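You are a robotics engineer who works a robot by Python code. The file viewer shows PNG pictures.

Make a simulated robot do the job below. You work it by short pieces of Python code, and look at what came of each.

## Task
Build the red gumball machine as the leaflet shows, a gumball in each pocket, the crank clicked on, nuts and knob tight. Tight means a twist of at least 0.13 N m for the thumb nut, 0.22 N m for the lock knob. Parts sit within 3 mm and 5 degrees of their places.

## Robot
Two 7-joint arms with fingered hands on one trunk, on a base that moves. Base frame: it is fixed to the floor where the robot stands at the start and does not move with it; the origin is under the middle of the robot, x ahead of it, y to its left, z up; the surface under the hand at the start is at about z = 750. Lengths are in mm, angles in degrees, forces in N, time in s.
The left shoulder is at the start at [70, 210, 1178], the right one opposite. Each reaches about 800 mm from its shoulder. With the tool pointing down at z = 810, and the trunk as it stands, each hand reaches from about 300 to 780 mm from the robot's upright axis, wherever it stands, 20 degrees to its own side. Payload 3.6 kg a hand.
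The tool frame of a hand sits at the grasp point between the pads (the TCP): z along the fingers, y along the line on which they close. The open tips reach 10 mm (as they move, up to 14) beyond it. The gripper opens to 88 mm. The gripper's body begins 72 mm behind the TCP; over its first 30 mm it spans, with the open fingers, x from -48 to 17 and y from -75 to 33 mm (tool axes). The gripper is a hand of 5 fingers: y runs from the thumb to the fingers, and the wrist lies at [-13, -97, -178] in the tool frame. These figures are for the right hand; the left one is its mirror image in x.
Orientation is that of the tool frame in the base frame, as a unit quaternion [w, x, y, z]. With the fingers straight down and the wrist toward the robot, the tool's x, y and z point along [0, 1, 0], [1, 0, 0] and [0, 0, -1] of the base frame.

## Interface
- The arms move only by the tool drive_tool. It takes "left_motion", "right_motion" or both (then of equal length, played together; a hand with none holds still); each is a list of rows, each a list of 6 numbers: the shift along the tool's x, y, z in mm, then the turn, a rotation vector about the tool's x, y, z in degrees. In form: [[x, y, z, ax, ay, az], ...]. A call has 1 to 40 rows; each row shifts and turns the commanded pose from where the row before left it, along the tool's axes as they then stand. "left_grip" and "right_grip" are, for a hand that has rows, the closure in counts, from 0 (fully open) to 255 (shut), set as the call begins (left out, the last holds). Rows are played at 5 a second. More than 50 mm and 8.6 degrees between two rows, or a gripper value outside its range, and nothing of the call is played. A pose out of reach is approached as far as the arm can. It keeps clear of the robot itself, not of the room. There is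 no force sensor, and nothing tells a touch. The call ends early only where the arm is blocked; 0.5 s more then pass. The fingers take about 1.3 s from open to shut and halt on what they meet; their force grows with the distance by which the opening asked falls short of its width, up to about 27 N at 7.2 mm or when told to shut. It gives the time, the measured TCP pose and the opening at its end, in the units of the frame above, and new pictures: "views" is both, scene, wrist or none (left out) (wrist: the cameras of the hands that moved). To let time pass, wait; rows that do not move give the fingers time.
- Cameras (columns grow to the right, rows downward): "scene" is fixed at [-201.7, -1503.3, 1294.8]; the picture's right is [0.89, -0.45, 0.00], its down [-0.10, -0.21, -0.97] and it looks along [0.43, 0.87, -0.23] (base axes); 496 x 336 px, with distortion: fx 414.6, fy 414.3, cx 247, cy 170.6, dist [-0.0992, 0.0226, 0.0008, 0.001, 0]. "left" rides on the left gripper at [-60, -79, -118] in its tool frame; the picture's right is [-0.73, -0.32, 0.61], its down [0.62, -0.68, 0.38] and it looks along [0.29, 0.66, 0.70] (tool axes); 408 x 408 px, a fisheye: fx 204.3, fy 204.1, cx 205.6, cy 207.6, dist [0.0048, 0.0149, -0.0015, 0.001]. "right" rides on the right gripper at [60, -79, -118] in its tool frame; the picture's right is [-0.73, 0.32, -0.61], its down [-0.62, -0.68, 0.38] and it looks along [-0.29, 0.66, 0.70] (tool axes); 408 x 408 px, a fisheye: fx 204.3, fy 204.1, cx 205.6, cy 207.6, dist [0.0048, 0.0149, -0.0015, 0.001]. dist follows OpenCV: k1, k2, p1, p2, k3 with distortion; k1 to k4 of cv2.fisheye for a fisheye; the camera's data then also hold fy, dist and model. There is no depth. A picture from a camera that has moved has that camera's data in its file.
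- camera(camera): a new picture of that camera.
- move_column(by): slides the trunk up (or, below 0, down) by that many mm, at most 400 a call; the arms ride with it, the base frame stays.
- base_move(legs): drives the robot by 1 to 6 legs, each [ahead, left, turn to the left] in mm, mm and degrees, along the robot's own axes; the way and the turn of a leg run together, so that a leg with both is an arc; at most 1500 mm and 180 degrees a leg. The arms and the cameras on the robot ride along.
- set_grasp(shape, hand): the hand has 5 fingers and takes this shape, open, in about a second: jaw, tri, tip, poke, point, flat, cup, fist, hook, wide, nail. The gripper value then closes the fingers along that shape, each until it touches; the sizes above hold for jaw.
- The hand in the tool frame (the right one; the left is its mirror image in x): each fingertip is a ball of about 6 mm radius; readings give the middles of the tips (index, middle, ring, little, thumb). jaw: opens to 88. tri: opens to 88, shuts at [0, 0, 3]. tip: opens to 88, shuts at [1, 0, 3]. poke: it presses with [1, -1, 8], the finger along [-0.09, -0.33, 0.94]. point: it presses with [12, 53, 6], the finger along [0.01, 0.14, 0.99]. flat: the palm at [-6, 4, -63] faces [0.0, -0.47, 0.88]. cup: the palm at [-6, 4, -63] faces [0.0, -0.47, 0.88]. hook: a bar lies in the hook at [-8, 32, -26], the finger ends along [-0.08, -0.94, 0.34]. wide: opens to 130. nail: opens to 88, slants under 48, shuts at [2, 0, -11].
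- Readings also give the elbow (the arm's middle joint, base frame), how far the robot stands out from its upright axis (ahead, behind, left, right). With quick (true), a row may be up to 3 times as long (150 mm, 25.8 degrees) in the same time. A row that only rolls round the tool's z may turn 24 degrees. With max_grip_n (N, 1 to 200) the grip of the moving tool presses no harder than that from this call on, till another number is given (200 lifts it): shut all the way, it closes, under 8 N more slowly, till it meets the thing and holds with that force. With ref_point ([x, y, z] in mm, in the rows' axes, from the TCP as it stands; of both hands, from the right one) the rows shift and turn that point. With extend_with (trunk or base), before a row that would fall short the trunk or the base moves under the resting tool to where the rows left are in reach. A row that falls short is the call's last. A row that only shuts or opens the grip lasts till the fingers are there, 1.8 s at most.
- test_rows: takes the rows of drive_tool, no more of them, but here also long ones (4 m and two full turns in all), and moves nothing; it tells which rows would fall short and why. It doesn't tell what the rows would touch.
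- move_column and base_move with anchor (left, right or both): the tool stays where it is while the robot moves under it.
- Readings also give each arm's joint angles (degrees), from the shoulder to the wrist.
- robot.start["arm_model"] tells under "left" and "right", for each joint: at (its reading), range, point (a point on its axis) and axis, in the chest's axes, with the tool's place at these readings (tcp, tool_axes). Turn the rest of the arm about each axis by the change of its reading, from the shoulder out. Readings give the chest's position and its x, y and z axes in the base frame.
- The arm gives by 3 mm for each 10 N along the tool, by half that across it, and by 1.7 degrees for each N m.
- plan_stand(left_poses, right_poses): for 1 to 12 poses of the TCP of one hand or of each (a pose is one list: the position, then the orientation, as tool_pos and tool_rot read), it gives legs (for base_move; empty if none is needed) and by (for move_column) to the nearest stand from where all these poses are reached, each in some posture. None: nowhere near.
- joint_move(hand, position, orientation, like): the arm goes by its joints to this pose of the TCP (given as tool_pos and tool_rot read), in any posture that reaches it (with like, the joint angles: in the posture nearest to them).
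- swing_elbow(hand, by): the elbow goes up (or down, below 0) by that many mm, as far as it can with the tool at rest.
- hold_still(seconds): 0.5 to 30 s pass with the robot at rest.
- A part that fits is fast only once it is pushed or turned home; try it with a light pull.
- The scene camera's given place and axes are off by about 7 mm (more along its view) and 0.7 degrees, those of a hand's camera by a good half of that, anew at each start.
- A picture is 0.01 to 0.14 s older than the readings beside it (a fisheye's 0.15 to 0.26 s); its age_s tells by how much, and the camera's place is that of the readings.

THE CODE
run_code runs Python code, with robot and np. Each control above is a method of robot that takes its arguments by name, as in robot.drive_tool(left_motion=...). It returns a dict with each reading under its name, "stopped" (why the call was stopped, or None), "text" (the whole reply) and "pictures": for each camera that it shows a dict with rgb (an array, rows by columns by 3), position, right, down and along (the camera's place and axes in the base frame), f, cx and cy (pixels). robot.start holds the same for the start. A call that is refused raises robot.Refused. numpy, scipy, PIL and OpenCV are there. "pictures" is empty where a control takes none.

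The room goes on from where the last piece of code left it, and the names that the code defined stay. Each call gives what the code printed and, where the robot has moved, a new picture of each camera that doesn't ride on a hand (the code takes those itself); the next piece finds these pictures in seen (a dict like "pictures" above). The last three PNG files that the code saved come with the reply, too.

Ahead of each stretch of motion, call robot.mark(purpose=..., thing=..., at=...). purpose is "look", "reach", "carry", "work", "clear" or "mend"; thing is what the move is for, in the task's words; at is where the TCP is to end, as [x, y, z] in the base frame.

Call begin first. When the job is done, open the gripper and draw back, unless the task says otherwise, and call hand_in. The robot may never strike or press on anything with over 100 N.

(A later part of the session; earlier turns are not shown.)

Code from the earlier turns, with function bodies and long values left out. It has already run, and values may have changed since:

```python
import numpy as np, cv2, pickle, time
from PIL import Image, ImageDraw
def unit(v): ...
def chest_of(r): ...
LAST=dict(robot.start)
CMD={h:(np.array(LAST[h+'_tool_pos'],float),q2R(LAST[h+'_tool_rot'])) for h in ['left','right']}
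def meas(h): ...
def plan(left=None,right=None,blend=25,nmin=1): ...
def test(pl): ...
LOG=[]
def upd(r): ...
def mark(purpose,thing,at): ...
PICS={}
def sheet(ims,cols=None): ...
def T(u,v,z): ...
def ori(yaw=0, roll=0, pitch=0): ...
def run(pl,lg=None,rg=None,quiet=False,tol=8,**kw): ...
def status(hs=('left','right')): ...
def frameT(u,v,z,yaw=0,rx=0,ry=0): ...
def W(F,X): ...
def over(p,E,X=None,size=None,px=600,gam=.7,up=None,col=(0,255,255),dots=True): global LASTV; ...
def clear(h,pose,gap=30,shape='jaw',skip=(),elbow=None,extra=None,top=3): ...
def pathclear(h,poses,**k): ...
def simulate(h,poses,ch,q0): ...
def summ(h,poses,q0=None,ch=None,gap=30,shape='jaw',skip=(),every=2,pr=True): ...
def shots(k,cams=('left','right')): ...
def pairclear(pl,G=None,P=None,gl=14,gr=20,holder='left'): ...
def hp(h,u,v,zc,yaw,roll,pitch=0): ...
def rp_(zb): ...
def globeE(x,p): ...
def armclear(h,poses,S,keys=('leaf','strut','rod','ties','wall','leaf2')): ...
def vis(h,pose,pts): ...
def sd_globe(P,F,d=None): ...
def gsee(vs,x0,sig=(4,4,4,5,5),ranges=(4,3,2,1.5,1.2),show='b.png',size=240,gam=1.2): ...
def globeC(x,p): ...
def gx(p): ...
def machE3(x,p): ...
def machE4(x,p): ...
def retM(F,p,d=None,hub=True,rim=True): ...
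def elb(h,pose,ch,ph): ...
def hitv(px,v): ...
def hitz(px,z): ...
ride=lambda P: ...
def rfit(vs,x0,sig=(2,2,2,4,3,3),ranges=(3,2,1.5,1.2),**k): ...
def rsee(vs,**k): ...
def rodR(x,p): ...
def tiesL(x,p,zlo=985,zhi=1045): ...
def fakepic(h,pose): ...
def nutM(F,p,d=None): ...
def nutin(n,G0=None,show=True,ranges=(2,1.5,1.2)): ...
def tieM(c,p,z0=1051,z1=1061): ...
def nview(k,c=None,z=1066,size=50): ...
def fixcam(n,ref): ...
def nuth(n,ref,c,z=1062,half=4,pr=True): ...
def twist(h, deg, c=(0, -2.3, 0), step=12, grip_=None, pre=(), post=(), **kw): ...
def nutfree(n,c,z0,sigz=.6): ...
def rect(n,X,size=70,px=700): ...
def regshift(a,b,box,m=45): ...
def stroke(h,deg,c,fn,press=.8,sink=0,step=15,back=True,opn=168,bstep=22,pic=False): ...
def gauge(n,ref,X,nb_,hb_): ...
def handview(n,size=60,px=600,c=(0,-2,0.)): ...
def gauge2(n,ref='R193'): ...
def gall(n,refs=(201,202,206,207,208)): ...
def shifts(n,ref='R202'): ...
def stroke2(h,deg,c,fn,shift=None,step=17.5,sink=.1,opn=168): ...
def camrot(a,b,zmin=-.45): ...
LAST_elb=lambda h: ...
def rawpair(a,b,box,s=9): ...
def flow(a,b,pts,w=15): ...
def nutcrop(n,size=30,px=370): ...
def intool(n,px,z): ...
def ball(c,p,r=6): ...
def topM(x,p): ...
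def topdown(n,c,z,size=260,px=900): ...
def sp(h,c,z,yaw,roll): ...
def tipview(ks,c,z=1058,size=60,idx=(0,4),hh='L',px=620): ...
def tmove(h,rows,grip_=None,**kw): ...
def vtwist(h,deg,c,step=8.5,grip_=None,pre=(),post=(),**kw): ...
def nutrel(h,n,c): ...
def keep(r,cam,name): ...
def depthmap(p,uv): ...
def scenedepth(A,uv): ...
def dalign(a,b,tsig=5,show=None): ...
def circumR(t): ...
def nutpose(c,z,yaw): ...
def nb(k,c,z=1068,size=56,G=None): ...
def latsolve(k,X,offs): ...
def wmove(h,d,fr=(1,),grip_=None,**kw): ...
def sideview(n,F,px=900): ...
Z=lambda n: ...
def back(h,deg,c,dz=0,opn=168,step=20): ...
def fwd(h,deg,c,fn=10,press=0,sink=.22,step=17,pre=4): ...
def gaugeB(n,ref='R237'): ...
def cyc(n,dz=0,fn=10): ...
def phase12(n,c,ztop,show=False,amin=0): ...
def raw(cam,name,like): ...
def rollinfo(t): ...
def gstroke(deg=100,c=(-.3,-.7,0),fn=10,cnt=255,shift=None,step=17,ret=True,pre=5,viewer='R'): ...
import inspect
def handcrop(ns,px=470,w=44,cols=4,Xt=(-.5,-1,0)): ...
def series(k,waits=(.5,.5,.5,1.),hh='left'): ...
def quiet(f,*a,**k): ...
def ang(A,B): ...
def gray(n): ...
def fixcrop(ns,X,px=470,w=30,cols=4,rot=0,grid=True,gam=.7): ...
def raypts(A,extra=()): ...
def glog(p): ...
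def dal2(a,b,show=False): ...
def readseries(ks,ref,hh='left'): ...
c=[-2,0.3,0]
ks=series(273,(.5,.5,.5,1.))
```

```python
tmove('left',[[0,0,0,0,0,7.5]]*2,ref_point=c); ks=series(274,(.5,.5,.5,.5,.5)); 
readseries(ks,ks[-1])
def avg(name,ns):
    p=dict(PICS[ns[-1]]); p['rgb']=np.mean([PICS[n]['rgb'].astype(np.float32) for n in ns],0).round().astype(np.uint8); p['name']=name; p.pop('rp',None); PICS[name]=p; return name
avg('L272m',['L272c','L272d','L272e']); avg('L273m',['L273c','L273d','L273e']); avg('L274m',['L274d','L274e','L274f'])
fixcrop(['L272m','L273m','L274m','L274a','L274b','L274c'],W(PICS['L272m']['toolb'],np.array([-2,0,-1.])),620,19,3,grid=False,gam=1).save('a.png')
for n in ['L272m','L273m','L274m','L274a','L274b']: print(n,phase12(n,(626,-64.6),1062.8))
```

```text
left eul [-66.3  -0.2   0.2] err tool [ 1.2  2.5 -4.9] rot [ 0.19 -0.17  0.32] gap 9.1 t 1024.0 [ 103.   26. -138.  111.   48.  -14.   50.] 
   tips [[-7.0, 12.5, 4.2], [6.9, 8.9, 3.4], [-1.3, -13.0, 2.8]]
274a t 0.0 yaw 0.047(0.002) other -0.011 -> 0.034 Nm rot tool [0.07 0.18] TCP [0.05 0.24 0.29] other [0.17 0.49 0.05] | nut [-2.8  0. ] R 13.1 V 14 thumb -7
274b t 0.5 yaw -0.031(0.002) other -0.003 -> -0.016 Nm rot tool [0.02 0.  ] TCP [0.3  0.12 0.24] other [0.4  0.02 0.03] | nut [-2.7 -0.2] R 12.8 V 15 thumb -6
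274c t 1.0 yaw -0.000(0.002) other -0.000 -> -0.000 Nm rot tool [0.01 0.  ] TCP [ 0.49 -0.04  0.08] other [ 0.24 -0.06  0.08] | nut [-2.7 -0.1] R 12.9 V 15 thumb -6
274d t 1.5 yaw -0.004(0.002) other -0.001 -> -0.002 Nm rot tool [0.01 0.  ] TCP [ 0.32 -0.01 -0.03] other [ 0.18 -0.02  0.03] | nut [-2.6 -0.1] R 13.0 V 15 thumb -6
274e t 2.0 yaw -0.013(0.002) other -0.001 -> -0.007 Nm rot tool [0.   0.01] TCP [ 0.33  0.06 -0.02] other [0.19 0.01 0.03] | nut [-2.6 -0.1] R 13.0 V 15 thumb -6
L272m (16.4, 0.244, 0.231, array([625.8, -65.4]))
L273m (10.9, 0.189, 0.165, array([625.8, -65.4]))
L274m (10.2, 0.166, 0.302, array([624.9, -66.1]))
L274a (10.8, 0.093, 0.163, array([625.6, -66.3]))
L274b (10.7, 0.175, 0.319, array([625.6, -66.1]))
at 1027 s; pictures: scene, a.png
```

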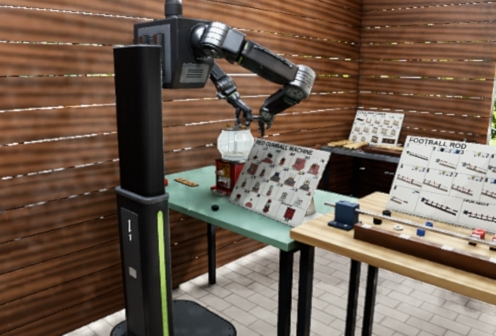

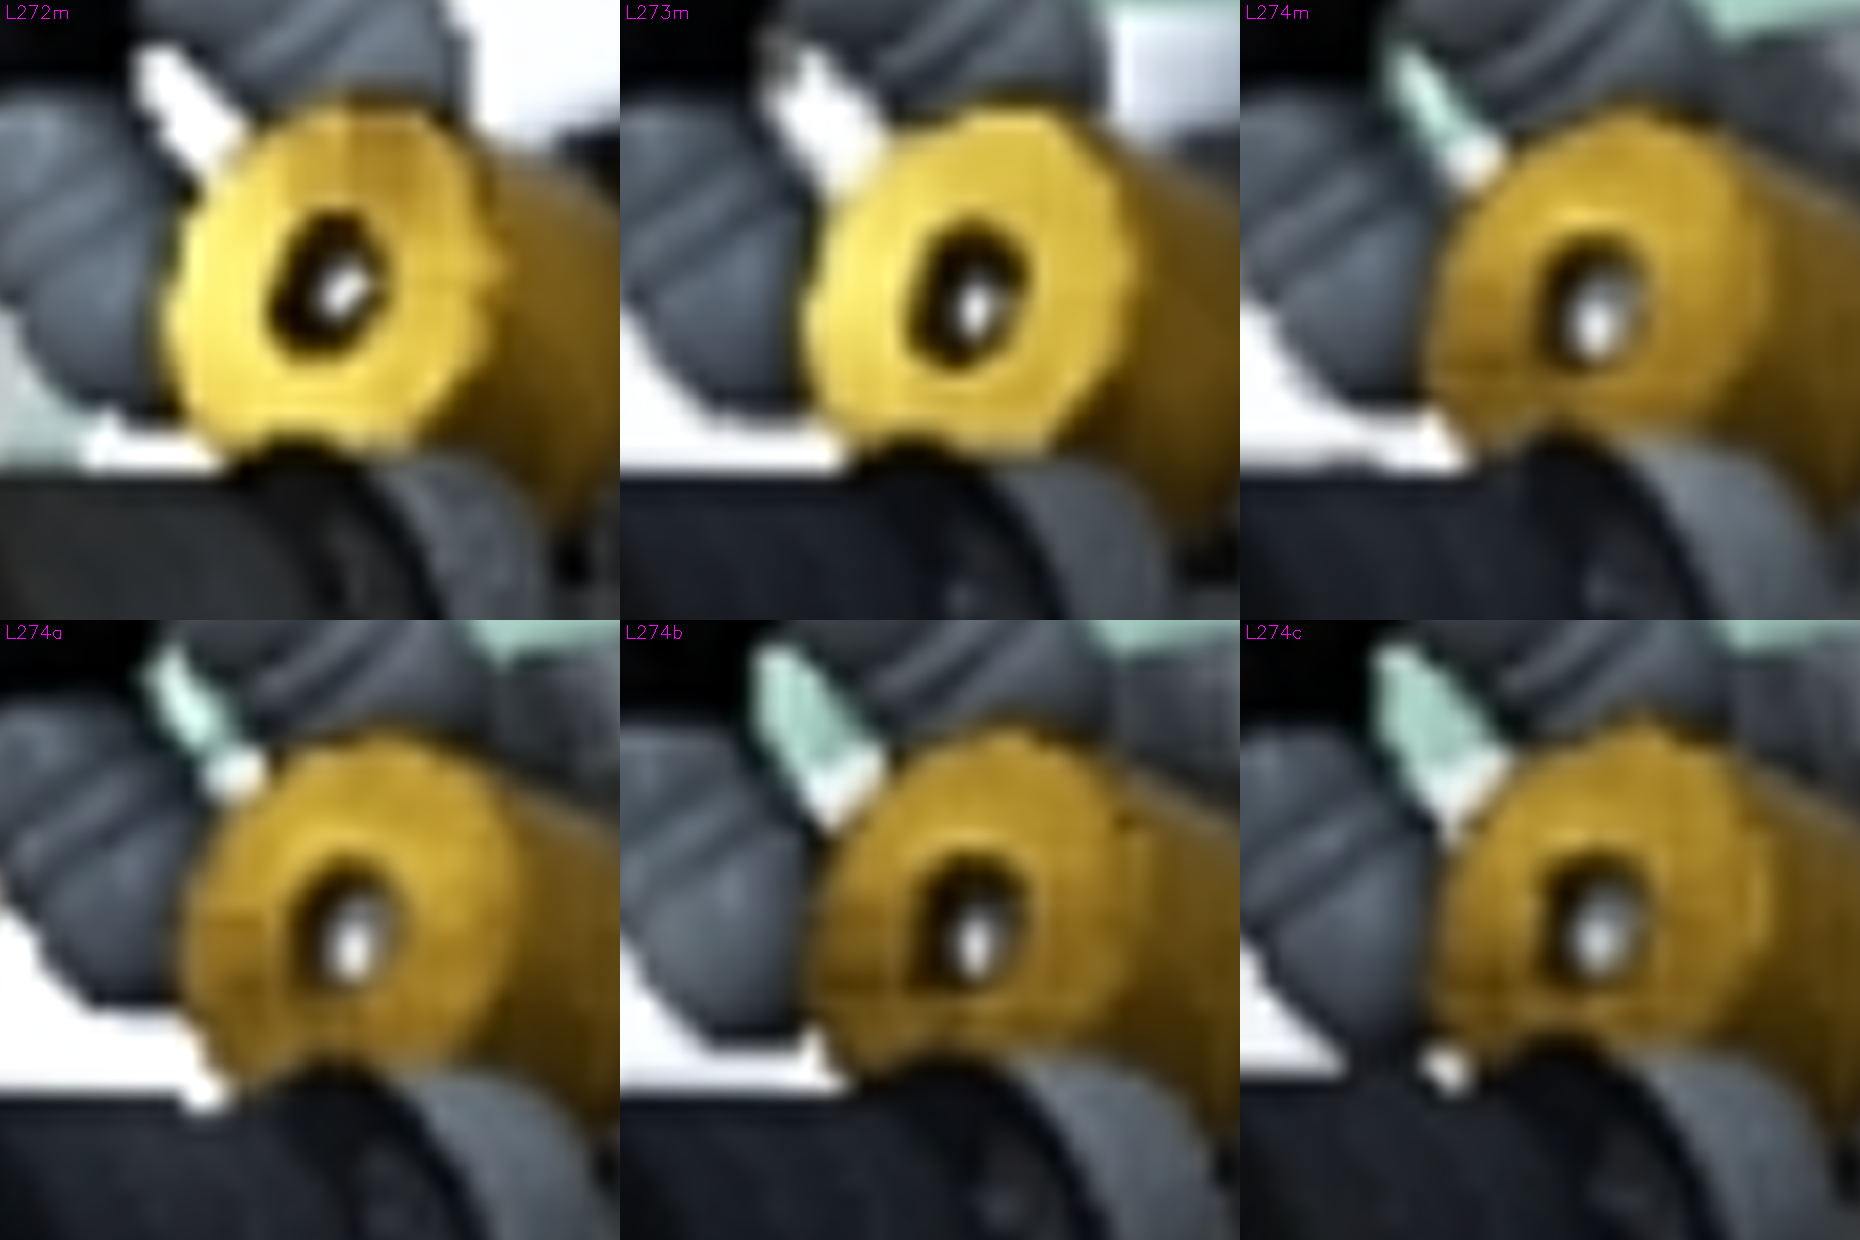

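```python
tmove('left',Z(1),168); ks2=series(275,(.5,.5,.5)); avg('L275m',['L275b','L275c','L275d']); avg('R275m',['R275b','R275c','R275d'])
readseries(['274a','274b','274c','274f','275a','275b','275c'],'275d'); print(phase12('L275m',(626,-64.6),1062.8))
fixcrop(['L274m','L275m'],W(PICS['L272m']['toolb'],np.array([-2,0,-1.])),620,19,3,grid=False,gam=1).save('a.png')
```

```text
left eul [-66.3  -0.3   0.2] err tool [ 1.2  2.5 -5.3] rot [ 0.23 -0.28  0.32] gap 30.6 t 1028.3 [ 104.   26. -138.  111.   48.  -13.   50.] 
   tips [[-7.2, 20.5, 3.2], [7.7, 21.0, 2.3], [-0.3, -21.8, 2.6]]
274a t 0.0 yaw 0.139(0.003) other -0.013 -> 0.090 Nm rot tool [0.06 0.18] TCP [-0.16 -0.05  0.52] other [ 0.01  0.31 -0.06] | nut [-2.8  0. ] R 13.1 V 14 thumb -7
274b t 0.5 yaw 0.056(0.002) other -0.003 -> 0.035 Nm rot tool [ 0.01 -0.  ] TCP [ 0.1  -0.18  0.49] other [ 0.25 -0.16 -0.08] | nut [-2.7 -0.2] R 12.8 V 15 thumb -6
274c t 1.0 yaw 0.089(0.003) other -0.001 -> 0.053 Nm rot tool [-0.01  0.  ] TCP [ 0.28 -0.35  0.32] other [ 0.09 -0.23 -0.02] | nut [-2.7 -0.1] R 12.9 V 15 thumb -6
274f t 2.5 yaw 0.088(0.002) other -0.001 -> 0.052 Nm rot tool [-0.02 -0.  ] TCP [-0.21 -0.3   0.26] other [-0.15 -0.17 -0.11] | nut [-2.2  0.1] R 12.9 V 14 thumb -9
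275a t 0.0 yaw -0.004(0.002) other -0.002 -> -0.001 Nm rot tool [0. 0.] TCP [-0.01  0.01 -0.01] other [-0.01  0.02  0.01] | nut [0.9 0.1] R 22.0 V -2 thumb 3
275b t 0.5 yaw -0.001(0.002) other -0.001 -> 0.000 Nm rot tool [0. 0.] TCP [-0.   -0.01 -0.01] other [-0.    0.    0.01] | nut [0.9 0.1] R 22.0 V -2 thumb 3
275c t 1.1 yaw -0.002(0.002) other -0.000 -> -0.001 Nm rot tool [0. 0.] TCP [-0.01 -0.    0.01] other [0. 0. 0.] | nut [0.9 0.1] R 22.0 V -2 thumb 3
(14.4, 0.02, 0.224, array([625.3, -66.4]))
at 1030 s; pictures: scene, a.png
```

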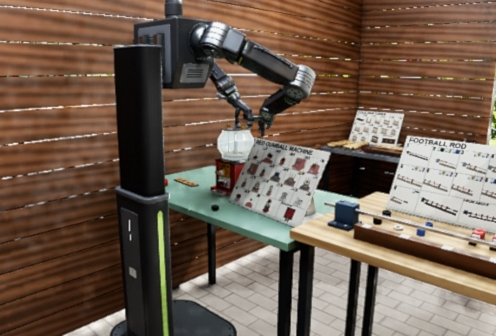

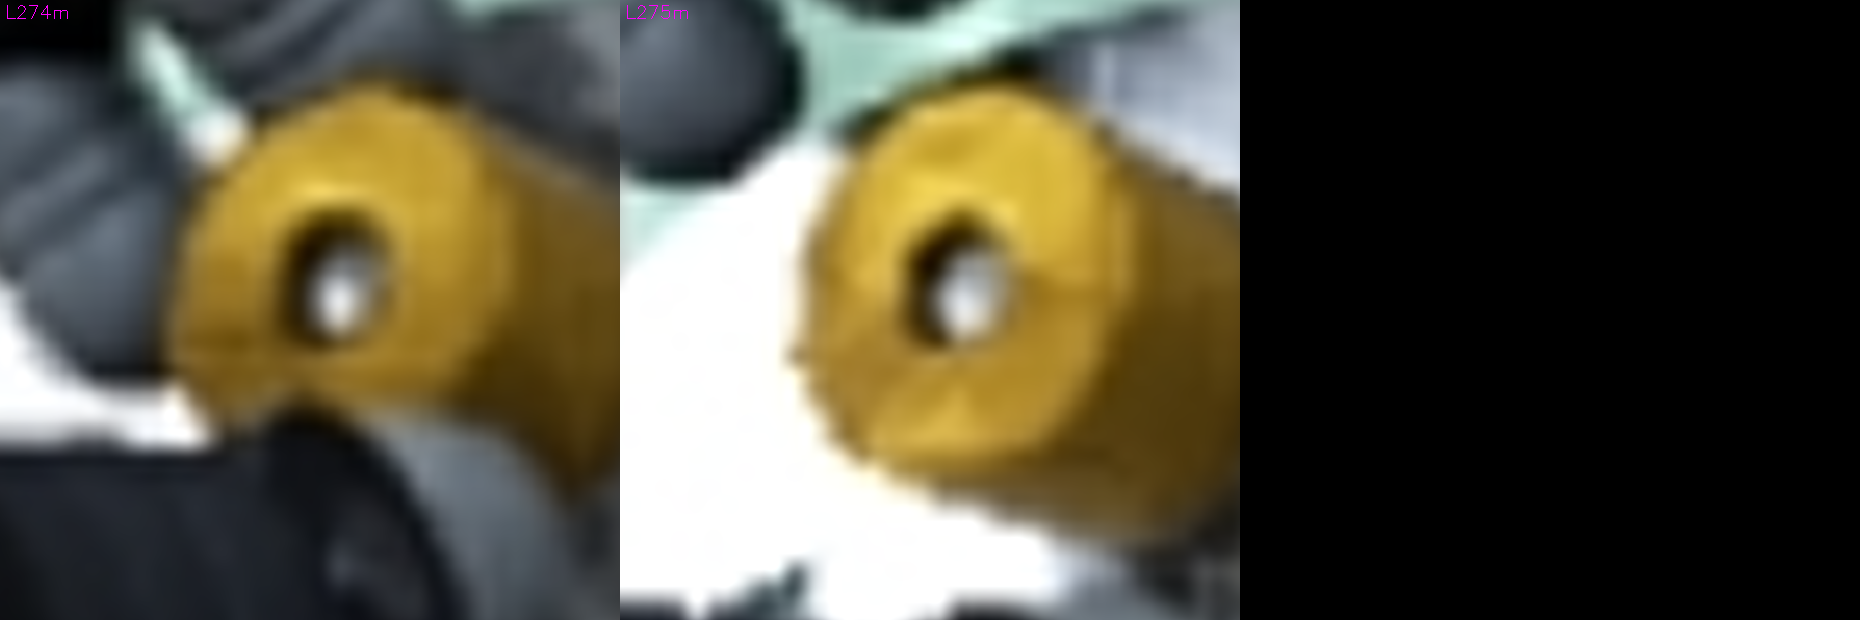

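```python
import linecache,re
keys=sorted([k for k in linecache.cache if re.fullmatch(r'code\d+',k)],key=lambda s:int(s[4:])); print(len(keys),keys[-3:])
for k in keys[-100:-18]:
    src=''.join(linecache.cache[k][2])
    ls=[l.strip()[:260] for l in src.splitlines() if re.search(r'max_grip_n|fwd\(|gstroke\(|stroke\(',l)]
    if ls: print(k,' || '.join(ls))
```

```text
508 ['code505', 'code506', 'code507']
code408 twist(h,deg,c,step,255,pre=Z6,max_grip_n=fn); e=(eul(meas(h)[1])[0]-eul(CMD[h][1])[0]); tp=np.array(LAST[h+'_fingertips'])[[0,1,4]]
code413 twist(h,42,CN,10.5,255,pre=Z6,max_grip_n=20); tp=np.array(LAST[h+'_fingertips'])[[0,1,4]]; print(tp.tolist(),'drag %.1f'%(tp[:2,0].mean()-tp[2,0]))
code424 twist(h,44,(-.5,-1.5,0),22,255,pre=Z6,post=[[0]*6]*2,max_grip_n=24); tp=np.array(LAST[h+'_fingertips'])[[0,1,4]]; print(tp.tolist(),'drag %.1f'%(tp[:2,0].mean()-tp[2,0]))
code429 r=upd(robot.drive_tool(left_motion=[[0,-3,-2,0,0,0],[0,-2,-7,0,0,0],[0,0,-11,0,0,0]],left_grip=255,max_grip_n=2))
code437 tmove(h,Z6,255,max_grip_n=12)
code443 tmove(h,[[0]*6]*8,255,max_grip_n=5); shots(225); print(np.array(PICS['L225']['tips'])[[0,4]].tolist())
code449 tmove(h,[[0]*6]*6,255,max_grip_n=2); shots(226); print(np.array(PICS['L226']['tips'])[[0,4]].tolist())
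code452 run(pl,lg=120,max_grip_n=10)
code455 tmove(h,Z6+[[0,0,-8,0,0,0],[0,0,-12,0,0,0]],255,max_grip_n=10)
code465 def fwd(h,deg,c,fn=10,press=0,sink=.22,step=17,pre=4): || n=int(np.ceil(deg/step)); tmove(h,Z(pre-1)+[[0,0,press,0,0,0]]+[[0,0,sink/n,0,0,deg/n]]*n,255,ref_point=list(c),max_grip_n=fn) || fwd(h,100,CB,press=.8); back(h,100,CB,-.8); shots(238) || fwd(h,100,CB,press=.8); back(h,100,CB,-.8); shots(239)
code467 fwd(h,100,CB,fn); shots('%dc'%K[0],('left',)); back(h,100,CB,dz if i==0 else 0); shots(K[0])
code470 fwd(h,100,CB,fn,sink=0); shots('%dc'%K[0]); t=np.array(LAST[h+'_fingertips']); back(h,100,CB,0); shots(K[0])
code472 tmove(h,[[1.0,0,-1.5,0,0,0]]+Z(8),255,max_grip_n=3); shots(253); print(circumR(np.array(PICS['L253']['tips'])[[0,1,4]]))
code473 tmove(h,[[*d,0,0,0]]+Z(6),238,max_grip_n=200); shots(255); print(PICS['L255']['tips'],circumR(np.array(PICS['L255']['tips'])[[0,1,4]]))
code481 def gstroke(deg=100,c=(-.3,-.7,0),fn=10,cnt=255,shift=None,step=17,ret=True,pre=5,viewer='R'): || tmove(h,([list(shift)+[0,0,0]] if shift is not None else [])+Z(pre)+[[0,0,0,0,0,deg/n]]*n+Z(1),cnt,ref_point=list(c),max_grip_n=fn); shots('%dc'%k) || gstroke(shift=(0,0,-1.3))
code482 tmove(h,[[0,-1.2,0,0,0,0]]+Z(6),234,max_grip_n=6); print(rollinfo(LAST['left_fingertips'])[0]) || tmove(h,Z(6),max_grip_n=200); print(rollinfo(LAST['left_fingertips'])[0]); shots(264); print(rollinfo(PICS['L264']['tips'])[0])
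at 1030 s; pictures: none, as the robot has not moved
```

```python
readseries(['225','225a','225b','226'],'224'); readseries(['220'],'219'); readseries(['221'],'222')
for n in ('219','220','221','224','225','225a','225b','226'): print(n,np.array(PICS['L'+n]['tips'])[[0,4]].tolist())
print([(round(l['t'],1),l['left_finger_gap']) for l in LOG if PICS['L219'].get('t',0) is not None and l.get('left_shape')=='tip'][-22:])
a=fixcrop(['L224','L225','L225a','L225b','L226','L220'],W(PICS['L224']['toolb'],np.array([0,-2,2.])),600,36,3); a.save('a.png')
fixcrop(['R224','R225','R225a','R225b','R226','R220'],T(629.4,36.5,1057),600,30,3,rot=20).save('b.png')
```

```text
225 t -1.0 yaw 0.179(0.003) other 0.002 -> 0.104 Nm rot tool [-0.18 -0.06] TCP [ 0.61  0.72 -1.57] other [ 0.23  0.3  -0.63] | nut [-3.3 -4.1] R 10.4 V 47 thumb -14
225a t -1.0 yaw 0.216(0.003) other 0.001 -> 0.126 Nm rot tool [-0.2  -0.03] TCP [ 0.78  0.7  -1.29] other [ 0.17  0.39 -0.34] | nut [-1.9 -4.9] R 9.7 V 35 thumb 1
225b t -1.0 yaw 0.212(0.004) other 0.001 -> 0.124 Nm rot tool [-0.27 -0.26] TCP [ 1.9   0.9  -3.35] other [ 0.29  0.33 -0.83] | nut [-0.8 -3.4] R 8.3 V 35 thumb -7
226 t -1.0 yaw 0.366(0.004) other 0.000 -> 0.215 Nm rot tool [-0.47 -0.19] TCP [ 1.44  1.21 -5.96] other [ 0.43  0.25 -1.31] | nut [ 2.7 -4.4] R 5.5 V 7 thumb 29
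220 t -1.0 yaw -0.110(0.003) other 0.001 -> -0.065 Nm rot tool [0.13 0.07] TCP [ 0.17  0.76 -1.84] other [ 0.34  0.38 -0.91] | nut [-0.7 -5.1] R 9.1 V 34 thumb -8
221 t -1.0 yaw -0.029(0.003) other -0.011 -> -0.011 Nm rot tool [ 0.06 -0.04] TCP [-1.32  0.52  4.39] other [-0.62  0.57  1.68] | nut [ 0.4 -5. ] R 7.2 V 22 thumb 10
219 [[0.1, 22.2, 3.4], [-0.2, -23.5, 3.2]]
220 [[-0.9, 4.0, 4.3], [0.5, -14.1, 1.7]]
221 [[-2.2, 1.7, 3.5], [-0.8, -12.1, 2.7]]
224 [[-0.8, 21.4, 3.3], [0.4, -22.9, 1.8]]
225 [[-1.7, 6.2, 3.6], [-0.7, -14.2, 2.2]]
225a [[-2.8, 4.7, 4.4], [-2.1, -14.6, 2.9]]
225b [[-2.8, 4.7, 4.4], [0.2, -11.6, 1.3]]
226 [[-2.0, -1.6, 2.1], [0.0, -9.2, 2.3]]
[(789.0, 76.9), (791.0, 32.2), (791.5, 32.6), (792.2, 32.6), (792.7, 32.6), (794.9, 6.4), (795.4, 5.3), (796.8, 2.8), (797.3, 1.7), (799.1, 32.7), (799.6, 32.9), (800.8, 32.4), (801.3, 32.4), (802.1, 32.9), (802.6, 32.9), (804.9, 8.9), (805.4, 7.1), (808.8, 5.4), (812.2, 4.5), (816.4, 2.2), (817.0, 0.0), (821.3, 45.2)]
at 1030 s; pictures: a.png, b.png
```

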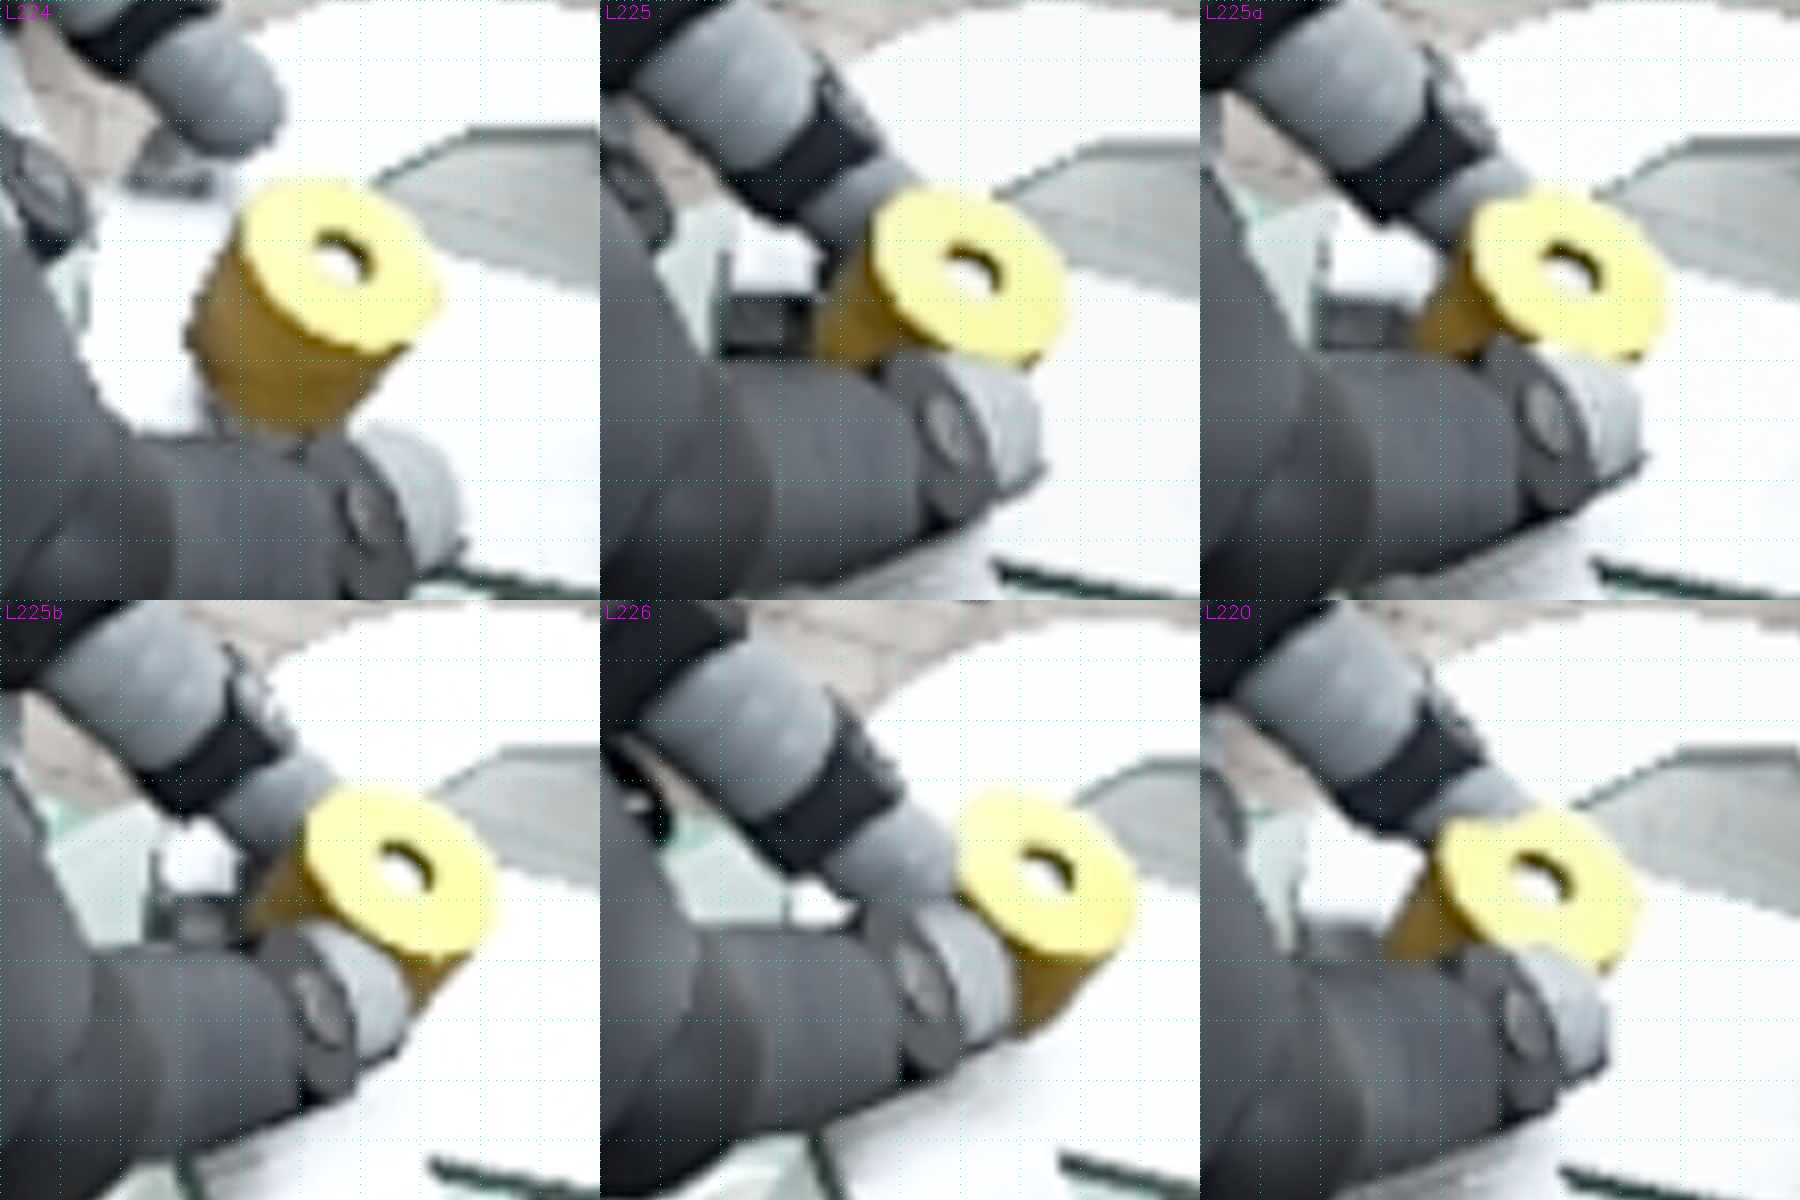

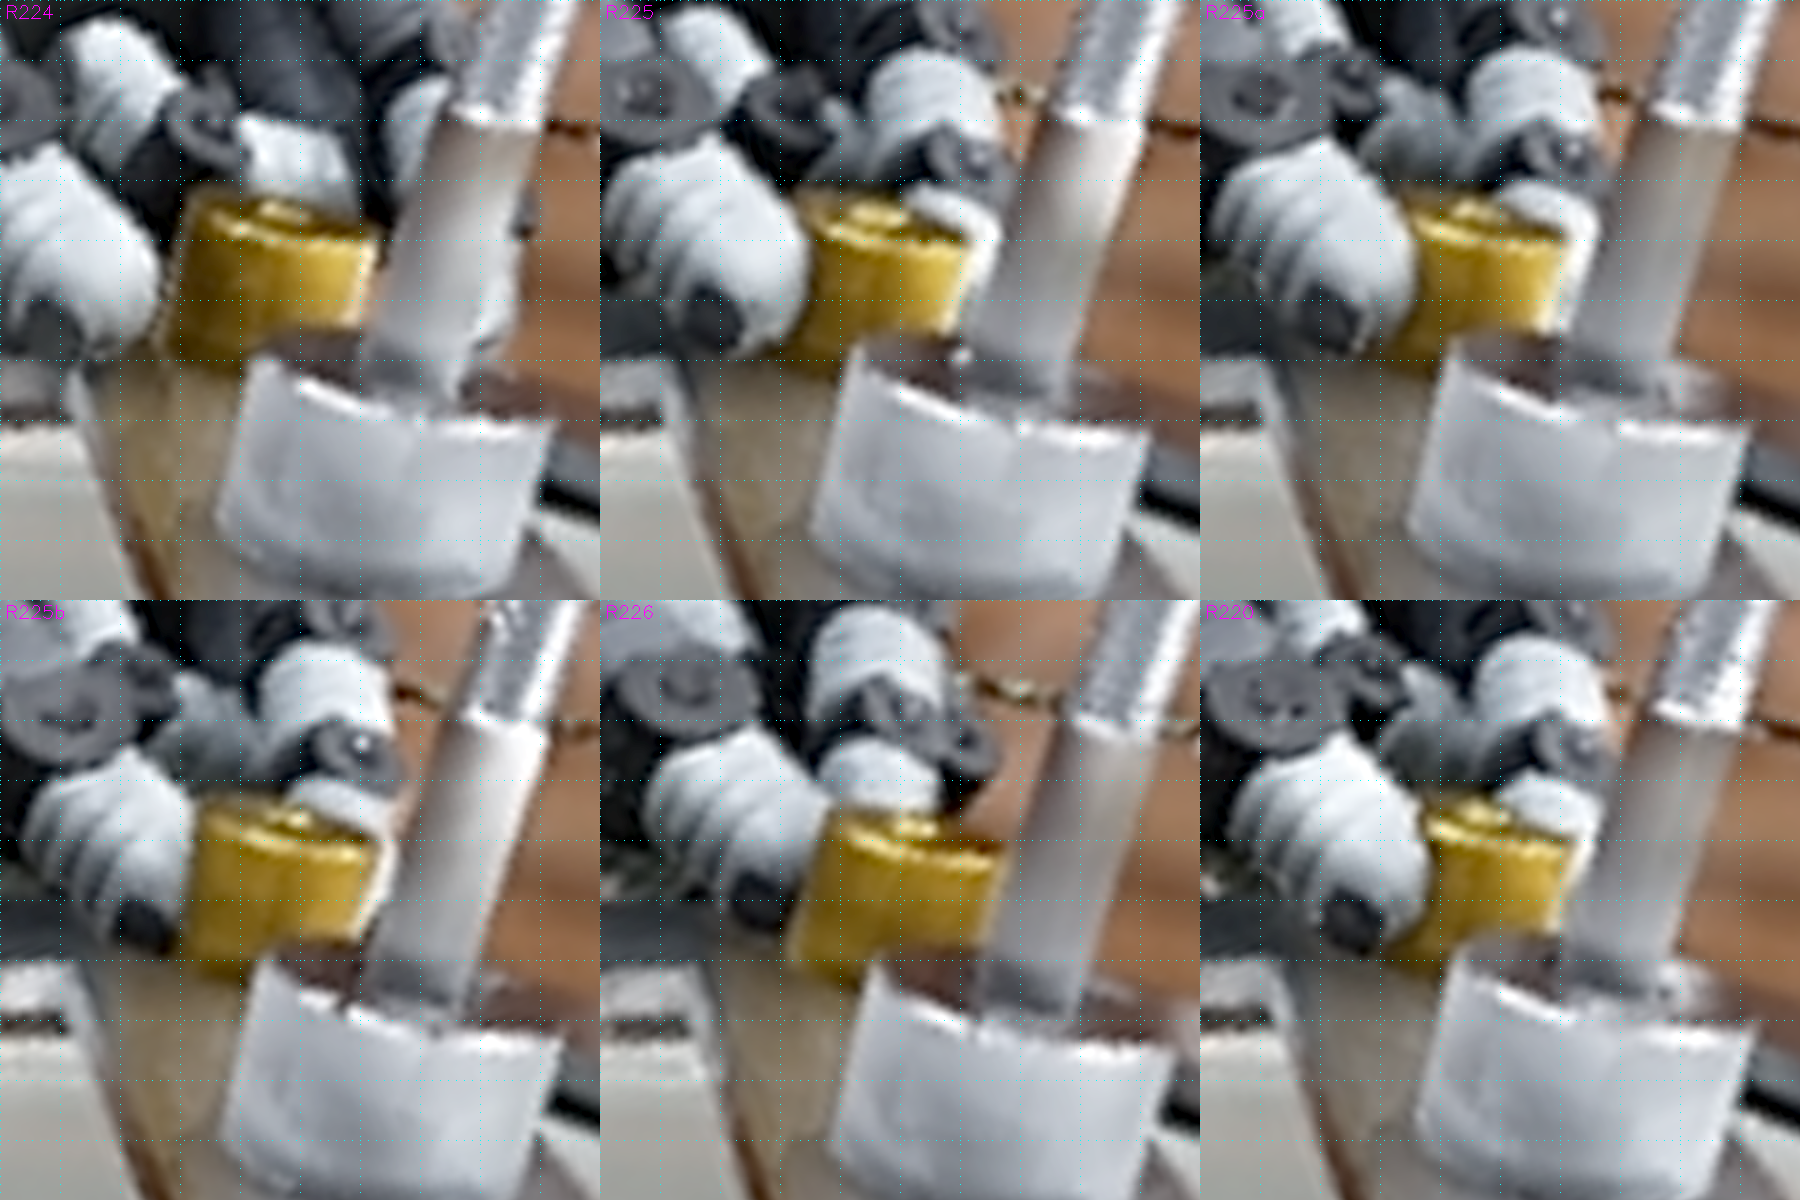

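```python
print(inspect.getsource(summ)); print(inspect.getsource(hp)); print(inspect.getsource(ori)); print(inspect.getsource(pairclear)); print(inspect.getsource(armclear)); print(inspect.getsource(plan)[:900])
ch=chest_of(LAST); nA=np.array([629,32.5]); nB=np.array([626,-64.6])
for hh,c_,sg in (('left',nA,-1),('right',nB,1)):
    for roll in (65,75):
        ps=[hp(hh,*c_,1057,y,sg*roll) for y in (30,15,0,-15,-30)]
        print(hh,roll); print(simulate(hh,ps,ch,LAST[hh+'_joint angles']).round(0)); print([clear(hh,p,gap=14,shape='tip',top=2,skip=('ties',)) for p in ps[::2]])
```

```text
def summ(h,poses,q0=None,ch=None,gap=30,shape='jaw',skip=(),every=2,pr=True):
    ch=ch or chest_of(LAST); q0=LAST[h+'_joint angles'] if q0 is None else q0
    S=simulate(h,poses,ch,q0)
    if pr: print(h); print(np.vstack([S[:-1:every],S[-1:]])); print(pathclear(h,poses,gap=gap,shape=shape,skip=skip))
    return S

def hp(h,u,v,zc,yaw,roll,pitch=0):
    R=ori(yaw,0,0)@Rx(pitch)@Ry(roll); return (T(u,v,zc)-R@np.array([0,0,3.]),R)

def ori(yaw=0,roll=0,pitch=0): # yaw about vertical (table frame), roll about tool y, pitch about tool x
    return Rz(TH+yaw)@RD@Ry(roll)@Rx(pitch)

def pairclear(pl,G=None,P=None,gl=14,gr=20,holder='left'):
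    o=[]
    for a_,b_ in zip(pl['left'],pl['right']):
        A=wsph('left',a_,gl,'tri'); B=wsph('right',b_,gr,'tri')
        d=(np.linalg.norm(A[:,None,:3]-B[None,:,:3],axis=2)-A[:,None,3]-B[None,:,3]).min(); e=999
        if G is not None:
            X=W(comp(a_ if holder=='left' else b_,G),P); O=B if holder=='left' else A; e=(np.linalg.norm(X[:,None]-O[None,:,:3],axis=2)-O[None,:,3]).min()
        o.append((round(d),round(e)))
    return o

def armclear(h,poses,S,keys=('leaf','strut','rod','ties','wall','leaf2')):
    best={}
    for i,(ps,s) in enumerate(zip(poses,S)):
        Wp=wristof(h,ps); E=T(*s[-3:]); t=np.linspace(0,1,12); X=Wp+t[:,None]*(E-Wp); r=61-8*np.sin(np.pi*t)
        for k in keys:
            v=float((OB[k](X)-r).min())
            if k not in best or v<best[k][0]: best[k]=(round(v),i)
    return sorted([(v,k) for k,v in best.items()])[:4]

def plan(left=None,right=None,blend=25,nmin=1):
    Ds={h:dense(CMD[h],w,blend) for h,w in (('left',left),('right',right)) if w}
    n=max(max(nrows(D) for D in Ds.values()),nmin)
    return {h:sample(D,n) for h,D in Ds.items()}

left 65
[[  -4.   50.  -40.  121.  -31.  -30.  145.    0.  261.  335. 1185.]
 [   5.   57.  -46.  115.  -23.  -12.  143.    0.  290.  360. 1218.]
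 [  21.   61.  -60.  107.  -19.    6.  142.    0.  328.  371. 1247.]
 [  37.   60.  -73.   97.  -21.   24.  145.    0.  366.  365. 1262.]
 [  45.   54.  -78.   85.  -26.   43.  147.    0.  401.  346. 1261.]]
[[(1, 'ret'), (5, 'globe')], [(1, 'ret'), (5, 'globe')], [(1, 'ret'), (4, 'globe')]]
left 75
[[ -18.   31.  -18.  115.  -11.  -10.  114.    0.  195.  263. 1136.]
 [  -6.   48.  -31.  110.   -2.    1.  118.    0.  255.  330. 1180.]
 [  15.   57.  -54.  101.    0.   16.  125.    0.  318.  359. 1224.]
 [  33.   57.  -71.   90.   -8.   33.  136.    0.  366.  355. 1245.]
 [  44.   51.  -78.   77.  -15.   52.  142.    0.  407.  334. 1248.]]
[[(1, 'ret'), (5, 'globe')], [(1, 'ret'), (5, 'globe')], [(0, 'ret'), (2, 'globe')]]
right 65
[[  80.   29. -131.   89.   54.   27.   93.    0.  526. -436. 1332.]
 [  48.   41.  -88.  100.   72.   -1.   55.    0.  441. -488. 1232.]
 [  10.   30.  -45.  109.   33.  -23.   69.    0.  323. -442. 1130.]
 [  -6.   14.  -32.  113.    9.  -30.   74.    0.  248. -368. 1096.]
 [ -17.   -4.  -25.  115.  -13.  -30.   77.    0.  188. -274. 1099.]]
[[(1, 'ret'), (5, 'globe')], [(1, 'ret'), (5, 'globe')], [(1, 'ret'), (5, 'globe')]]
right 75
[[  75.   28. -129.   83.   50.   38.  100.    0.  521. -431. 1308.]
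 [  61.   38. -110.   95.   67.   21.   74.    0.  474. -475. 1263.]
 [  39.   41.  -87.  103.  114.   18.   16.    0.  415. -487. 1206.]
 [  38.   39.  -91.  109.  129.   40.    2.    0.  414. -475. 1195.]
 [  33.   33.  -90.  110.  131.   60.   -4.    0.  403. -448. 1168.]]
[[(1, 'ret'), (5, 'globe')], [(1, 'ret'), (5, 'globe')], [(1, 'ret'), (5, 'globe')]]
at 1030 s; pictures: none, as the robot has not moved
```

```python
for hh in ('left','right'): CMD[hh]=meas(hh)
ROLL=72
def sp(hh,c_,z,yaw,back_=0,roll=ROLL):
    p,R=hp(hh,c_[0],c_[1],z,yaw,(-roll if hh=='left' else roll)); return (p-R[:,2]*back_,R)
PA0=sp('left',nA,1063,15,42); PB0=sp('right',nB,1063,15,42)
p,R=CMD['left']
pl=plan(left=[(p+[0,0,26],ori(-58,0,0),12),(T(600,-45,1128),ori(-35,-10,0)),(T(605,35,1122),ori(-5,-45,0)),PA0],
        right=[(CMD['right'][0]+T(-8,-22,22),ori(42,12,-15)),(T(660,-140,1075),ori(28,45,-5)),PB0])
SL=summ('left',pl['left'],gap=30,shape='tri',skip=('ties',)); SR=summ('right',pl['right'],gap=38,shape='tri',skip=('ties',))
print(pairclear(pl,gl=30,gr=38)); print(armclear('left',pl['left'],SL),armclear('right',pl['right'],SR)); test(pl)
print(clear('left',PA0,gap=88,shape='tip',top=3,skip=('ties',)),clear('right',PB0,gap=88,shape='tip',top=3,skip=('ties',)))
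```

```text
left
[[ 104.048   26.591 -137.545  111.208   48.758  -14.529   50.569    0.076  533.719  233.141 1446.523]
 [ 103.761   29.909 -133.031  114.881   47.455  -22.041   55.111    0.001  527.154  247.906 1445.157]
 [ 101.807   37.425 -126.89   121.958   45.196  -31.529   65.94     0.002  509.686  281.33  1434.396]
 [  99.564   45.132 -122.403  128.142   42.899  -37.575   77.482    0.002  486.925  313.466 1422.315]
 [  93.92    55.711 -120.072  129.003   38.277  -31.191   84.278    0.006  447.852  352.651 1397.644]
 [  86.468   64.871 -116.119  128.617   33.145  -23.725   92.778    0.019  406.463  380.017 1376.785]
 [  73.487   72.099 -106.995  127.129   22.935  -16.07   106.98     0.088  366.932  396.737 1356.655]
 [  32.191   73.159  -70.718  122.523  -11.642   -9.284  139.08     0.031  322.915  399.07  1306.91 ]
 [  -6.765   60.324  -31.002  116.139  -30.258   -1.256  152.19     0.001  258.696  372.591 1232.683]
 [ -11.391   55.683  -25.407  114.353  -31.206    1.279  151.771    0.022  242.919  359.827 1214.546]]
[((7, 9), 'rod'), ((12, 0), 'ret'), ((15, 0), 'globe'), ((30, 0), 'spacer'), ((61, 0), 'leaf')]
right
[[  61.75    39.936  -97.698  100.775   11.245  -20.847   62.018    0.003  475.971 -481.656 1274.179]
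 [  69.075   41.945 -103.354  102.553   23.765  -19.832   63.483    0.011  482.751 -490.871 1303.142]
 [  73.641   43.23  -107.526  102.806   33.816  -15.809   65.08     0.009  484.612 -496.807 1320.93 ]
 [  76.818   43.954 -111.53   102.394   42.094  -10.139   67.056    0.014  485.276 -500.366 1332.588]
 [  81.075   43.912 -117.616  101.897   50.085   -3.371   69.806    0.023  488.309 -501.137 1347.229]
 [  85.241   43.064 -124.501  101.371   55.853    4.313   74.602    0.012  492.727 -498.921 1361.225]
 [  81.734   43.622 -123.109  100.6     58.486    9.742   76.97     0.003  488.53  -500.951 1347.534]
 [  75.903   44.056 -119.425   99.689   61.379   14.616   77.492    0.001  481.818 -502.025 1325.77 ]
 [  70.272   43.716 -116.31    98.688   64.546   19.876   77.983    0.002  475.679 -500.046 1304.577]
 [  68.921   43.531 -115.634   98.423   65.352   21.248   78.134    0.18   474.204 -499.157 1299.421]]
[((26, 17), 'ret'), ((30, 17), 'globe'), ((34, 0), 'leaf'), ((79, 17), 'rod'), ((84, 17), 'spacer')]
[(29, 999), (37, 999), (45, 999), (58, 999), (72, 999), (87, 999), (100, 999), (106, 999), (113, 999), (122, 999), (130, 999), (138, 999), (144, 999), (146, 999), (149, 999), (152, 999), (157, 999), (159, 999)]
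[((71, 13), 'wall'), ((86, 0), 'rod'), ((125, 0), 'ties'), ((222, 0), 'leaf')] [((48, 17), 'leaf'), ((144, 0), 'ties'), ((174, 0), 'rod'), ((222, 17), 'strut')]
18 rows: every row is in reach
left fingertips at the last pose, as now bent (base frame): [[577.0, 284.0, 1082.0], [575.0, 287.0, 1069.0], [523.0, 315.0, 1071.0], [518.0, 320.0, 1064.0], [540.0, 261.0, 1076.0]]
right fingertips at the last pose, as now bent (base frame): [[653.0, 132.0, 1082.0], [656.0, 129.0, 1069.0], [660.0, 69.0, 1071.0], [664.0, 62.0, 1064.0], [613.0, 101.0, 1076.0]]
[(30, 'ret'), (34, 'globe'), (81, 'rod')] [(34, 'ret'), (39, 'globe'), (40, 'leaf')]
at 1030 s; pictures: scene
```

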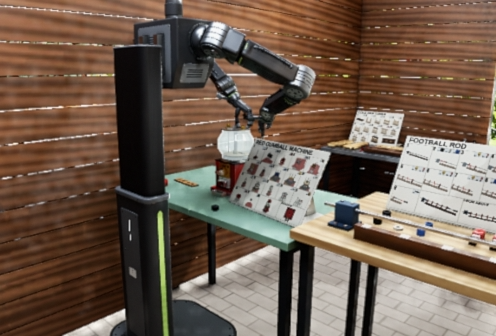

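```python
pl=plan(left=[(p+[0,0,26],ori(-58,0,0),12),(T(596,-50,1130),ori(-35,-10,0)),(T(590,35,1130),ori(-5,-42,0)),PA0],
        right=[(CMD['right'][0]+T(-8,-22,22),ori(42,12,-15)),(T(660,-140,1075),ori(28,45,-5)),PB0],nmin=20)
SL=summ('left',pl['left'],gap=30,shape='tri',skip=('ties',),pr=False); pc=pathclear('left',pl['left'],gap=30,shape='tri',skip=('ties',)); print(pc,min(pairclear(pl,gl=30,gr=38)))
assert pc[0][0][0]>=11
mark('reach','thumb nut',PA0[0]); run(pl)
upd(robot.set_grasp(shape='tip',hand='left')); upd(robot.set_grasp(shape='tip',hand='right')); status()
shots(276); sheet([PICS['L276']['rgb'],PICS['R276']['rgb']]).resize((1836,918),Image.LANCZOS).save('a.png')
```

```text
[((11, 0), 'ret'), ((14, 9), 'rod'), ((15, 0), 'globe'), ((29, 0), 'spacer'), ((61, 0), 'leaf')] (29, 999)
left T [ 617.398   73.95  1076.   ] errT [-0.525  0.111 -0.906] rerr [ 0.066 -0.18   0.102] gap 30.6 
   q [-12.6, 54.9, -24.1, 114.7, -49.1, 1.6, 168.7] elbowT [ 237.427  358.615 1208.2  ]
right T [ 637.02  -104.007 1076.8  ] errT [-0.057  1.932 -0.106] rerr [-0.227  0.18  -0.31 ] gap 38.4 
   q [68.6, 43.8, -115.2, 98.8, 66.2, 20.7, 77.2] elbowT [ 472.197 -495.759 1299.3  ]
t 1034.4 chestT [ 185.272  -93.933 1398.7  ] stopped None
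left T [ 617.426   73.728 1076.4  ] errT [-0.498 -0.111 -0.506] rerr [ 0.083 -0.199  0.244] gap 79.6 
   q [-12.6, 54.9, -24.1, 114.8, -49.0, 1.4, 168.6] elbowT [ 237.427  358.615 1208.2  ]
right T [ 636.859 -104.163 1076.8  ] errT [-0.218  1.777 -0.106] rerr [-0.272  0.229 -0.392] gap 76.8 
   q [68.6, 43.9, -115.2, 98.9, 66.2, 20.6, 77.1] elbowT [ 470.353 -497.97  1299.   ]
t 1036.2 chestT [ 185.177  -93.899 1398.7  ] stopped None
at 1037 s; pictures: scene, a.png
```

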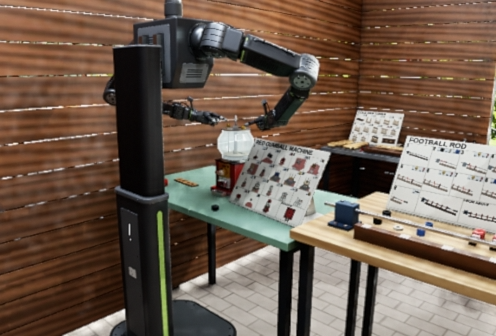

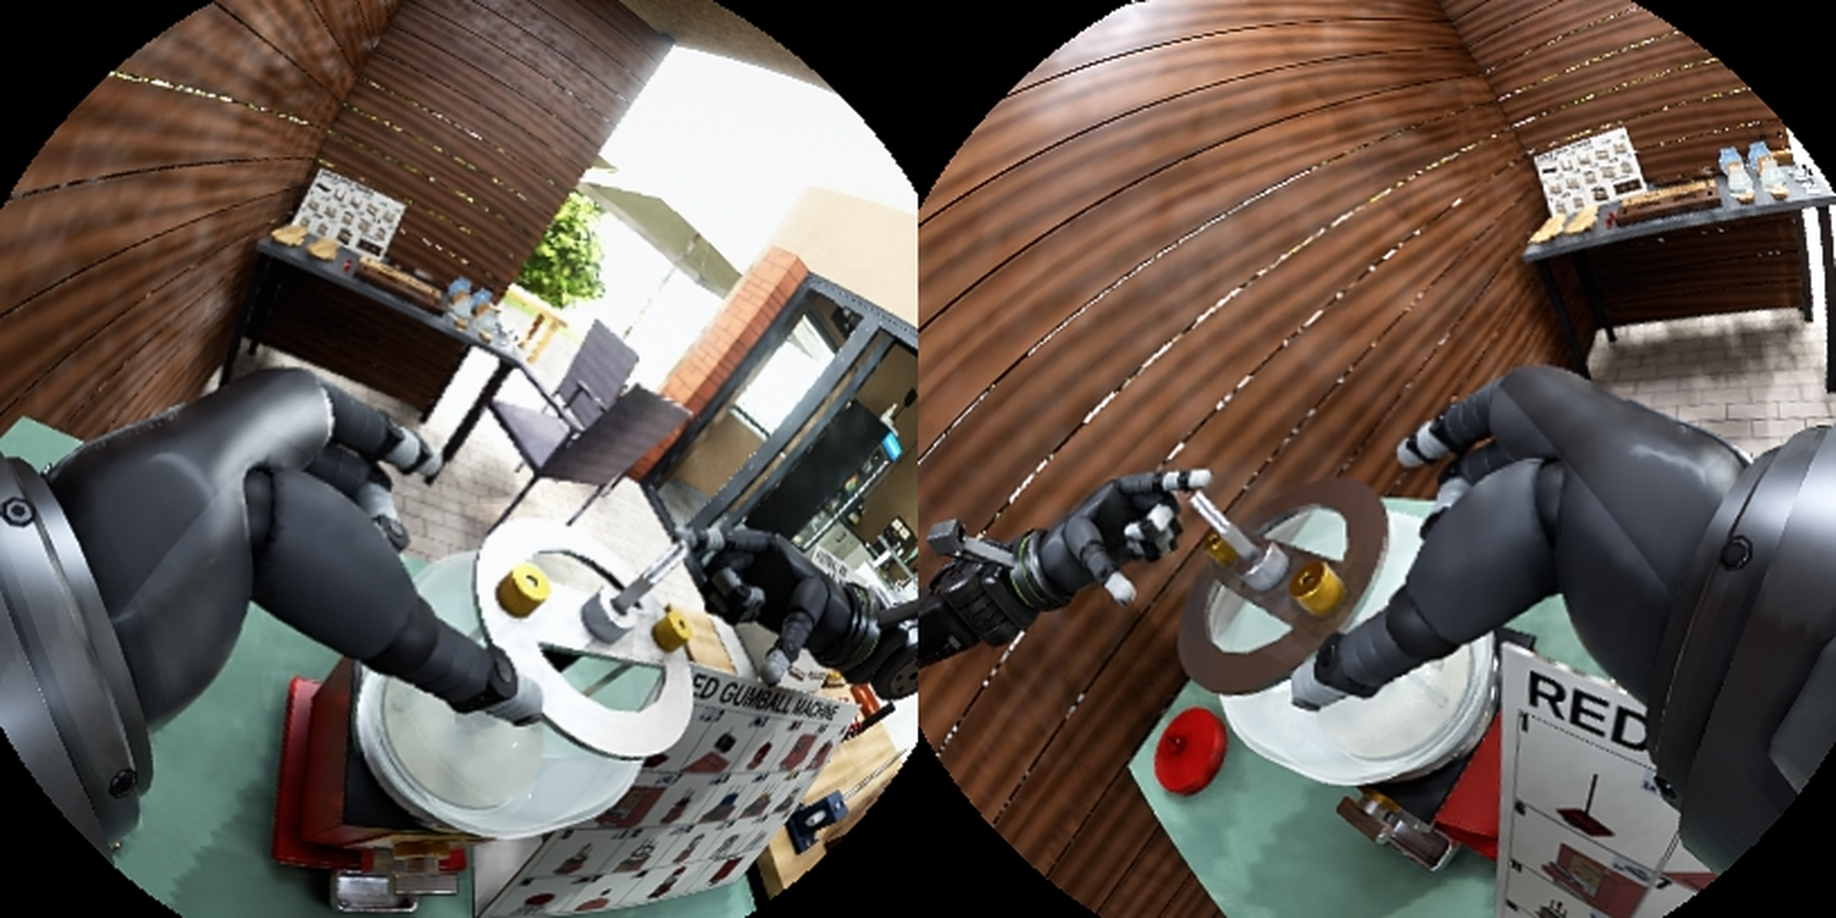

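```python
def nutgeo(hh,n,c_,sigz=.6,pr=True):
    xn,g=quiet(nutfree,n,c_,1049.5,sigz); R=PICS[n]['toolb'][1]; dn=R.T@np.array([0,0,-1.]); fw=unit(np.array([0,0,1.])-dn*dn[2])
    t=np.array([-.5 if hh=='left' else .5,0,2.8]); d=g-t
    if pr: print(n,'nut',xn.round(1),'in tool',g.round(1),'tips above base %.1f, axis beyond tips %.1f, y %.1f'%(d@dn,d@fw,d[1]))
    return xn,g,dn,fw,d
gl=nutgeo('left','L276',nA); gr=nutgeo('right','R276',nB)
sheet([over('L276',nutM(frameT(*gl[0]),PICS['L276']),px=700,size=50),over('R276',nutM(frameT(*gr[0]),PICS['R276']),px=700,size=50)]).save('a.png')
print(robot.start['arm_model']['left'] if False else [j['range'] for j in robot.start['arm_model']['left']['joints']] if 'joints' in robot.start['arm_model']['left'] else robot.start['arm_model']['left'].keys())
```

```text
L276 nut [ 629.8   31.5 1049.2] in tool [12.7  1.  51.3] tips above base 27.5, axis beyond tips 42.1, y 1.0
R276 nut [ 625.4  -63.3 1049.7] in tool [-12.   -1.6  48.8] tips above base 26.3, axis beyond tips 39.8, y -1.6
dict_keys(['at', 'range', 'point', 'axis', 'slides', 'tcp', 'tool_axes'])
at 1037 s; pictures: a.png
```

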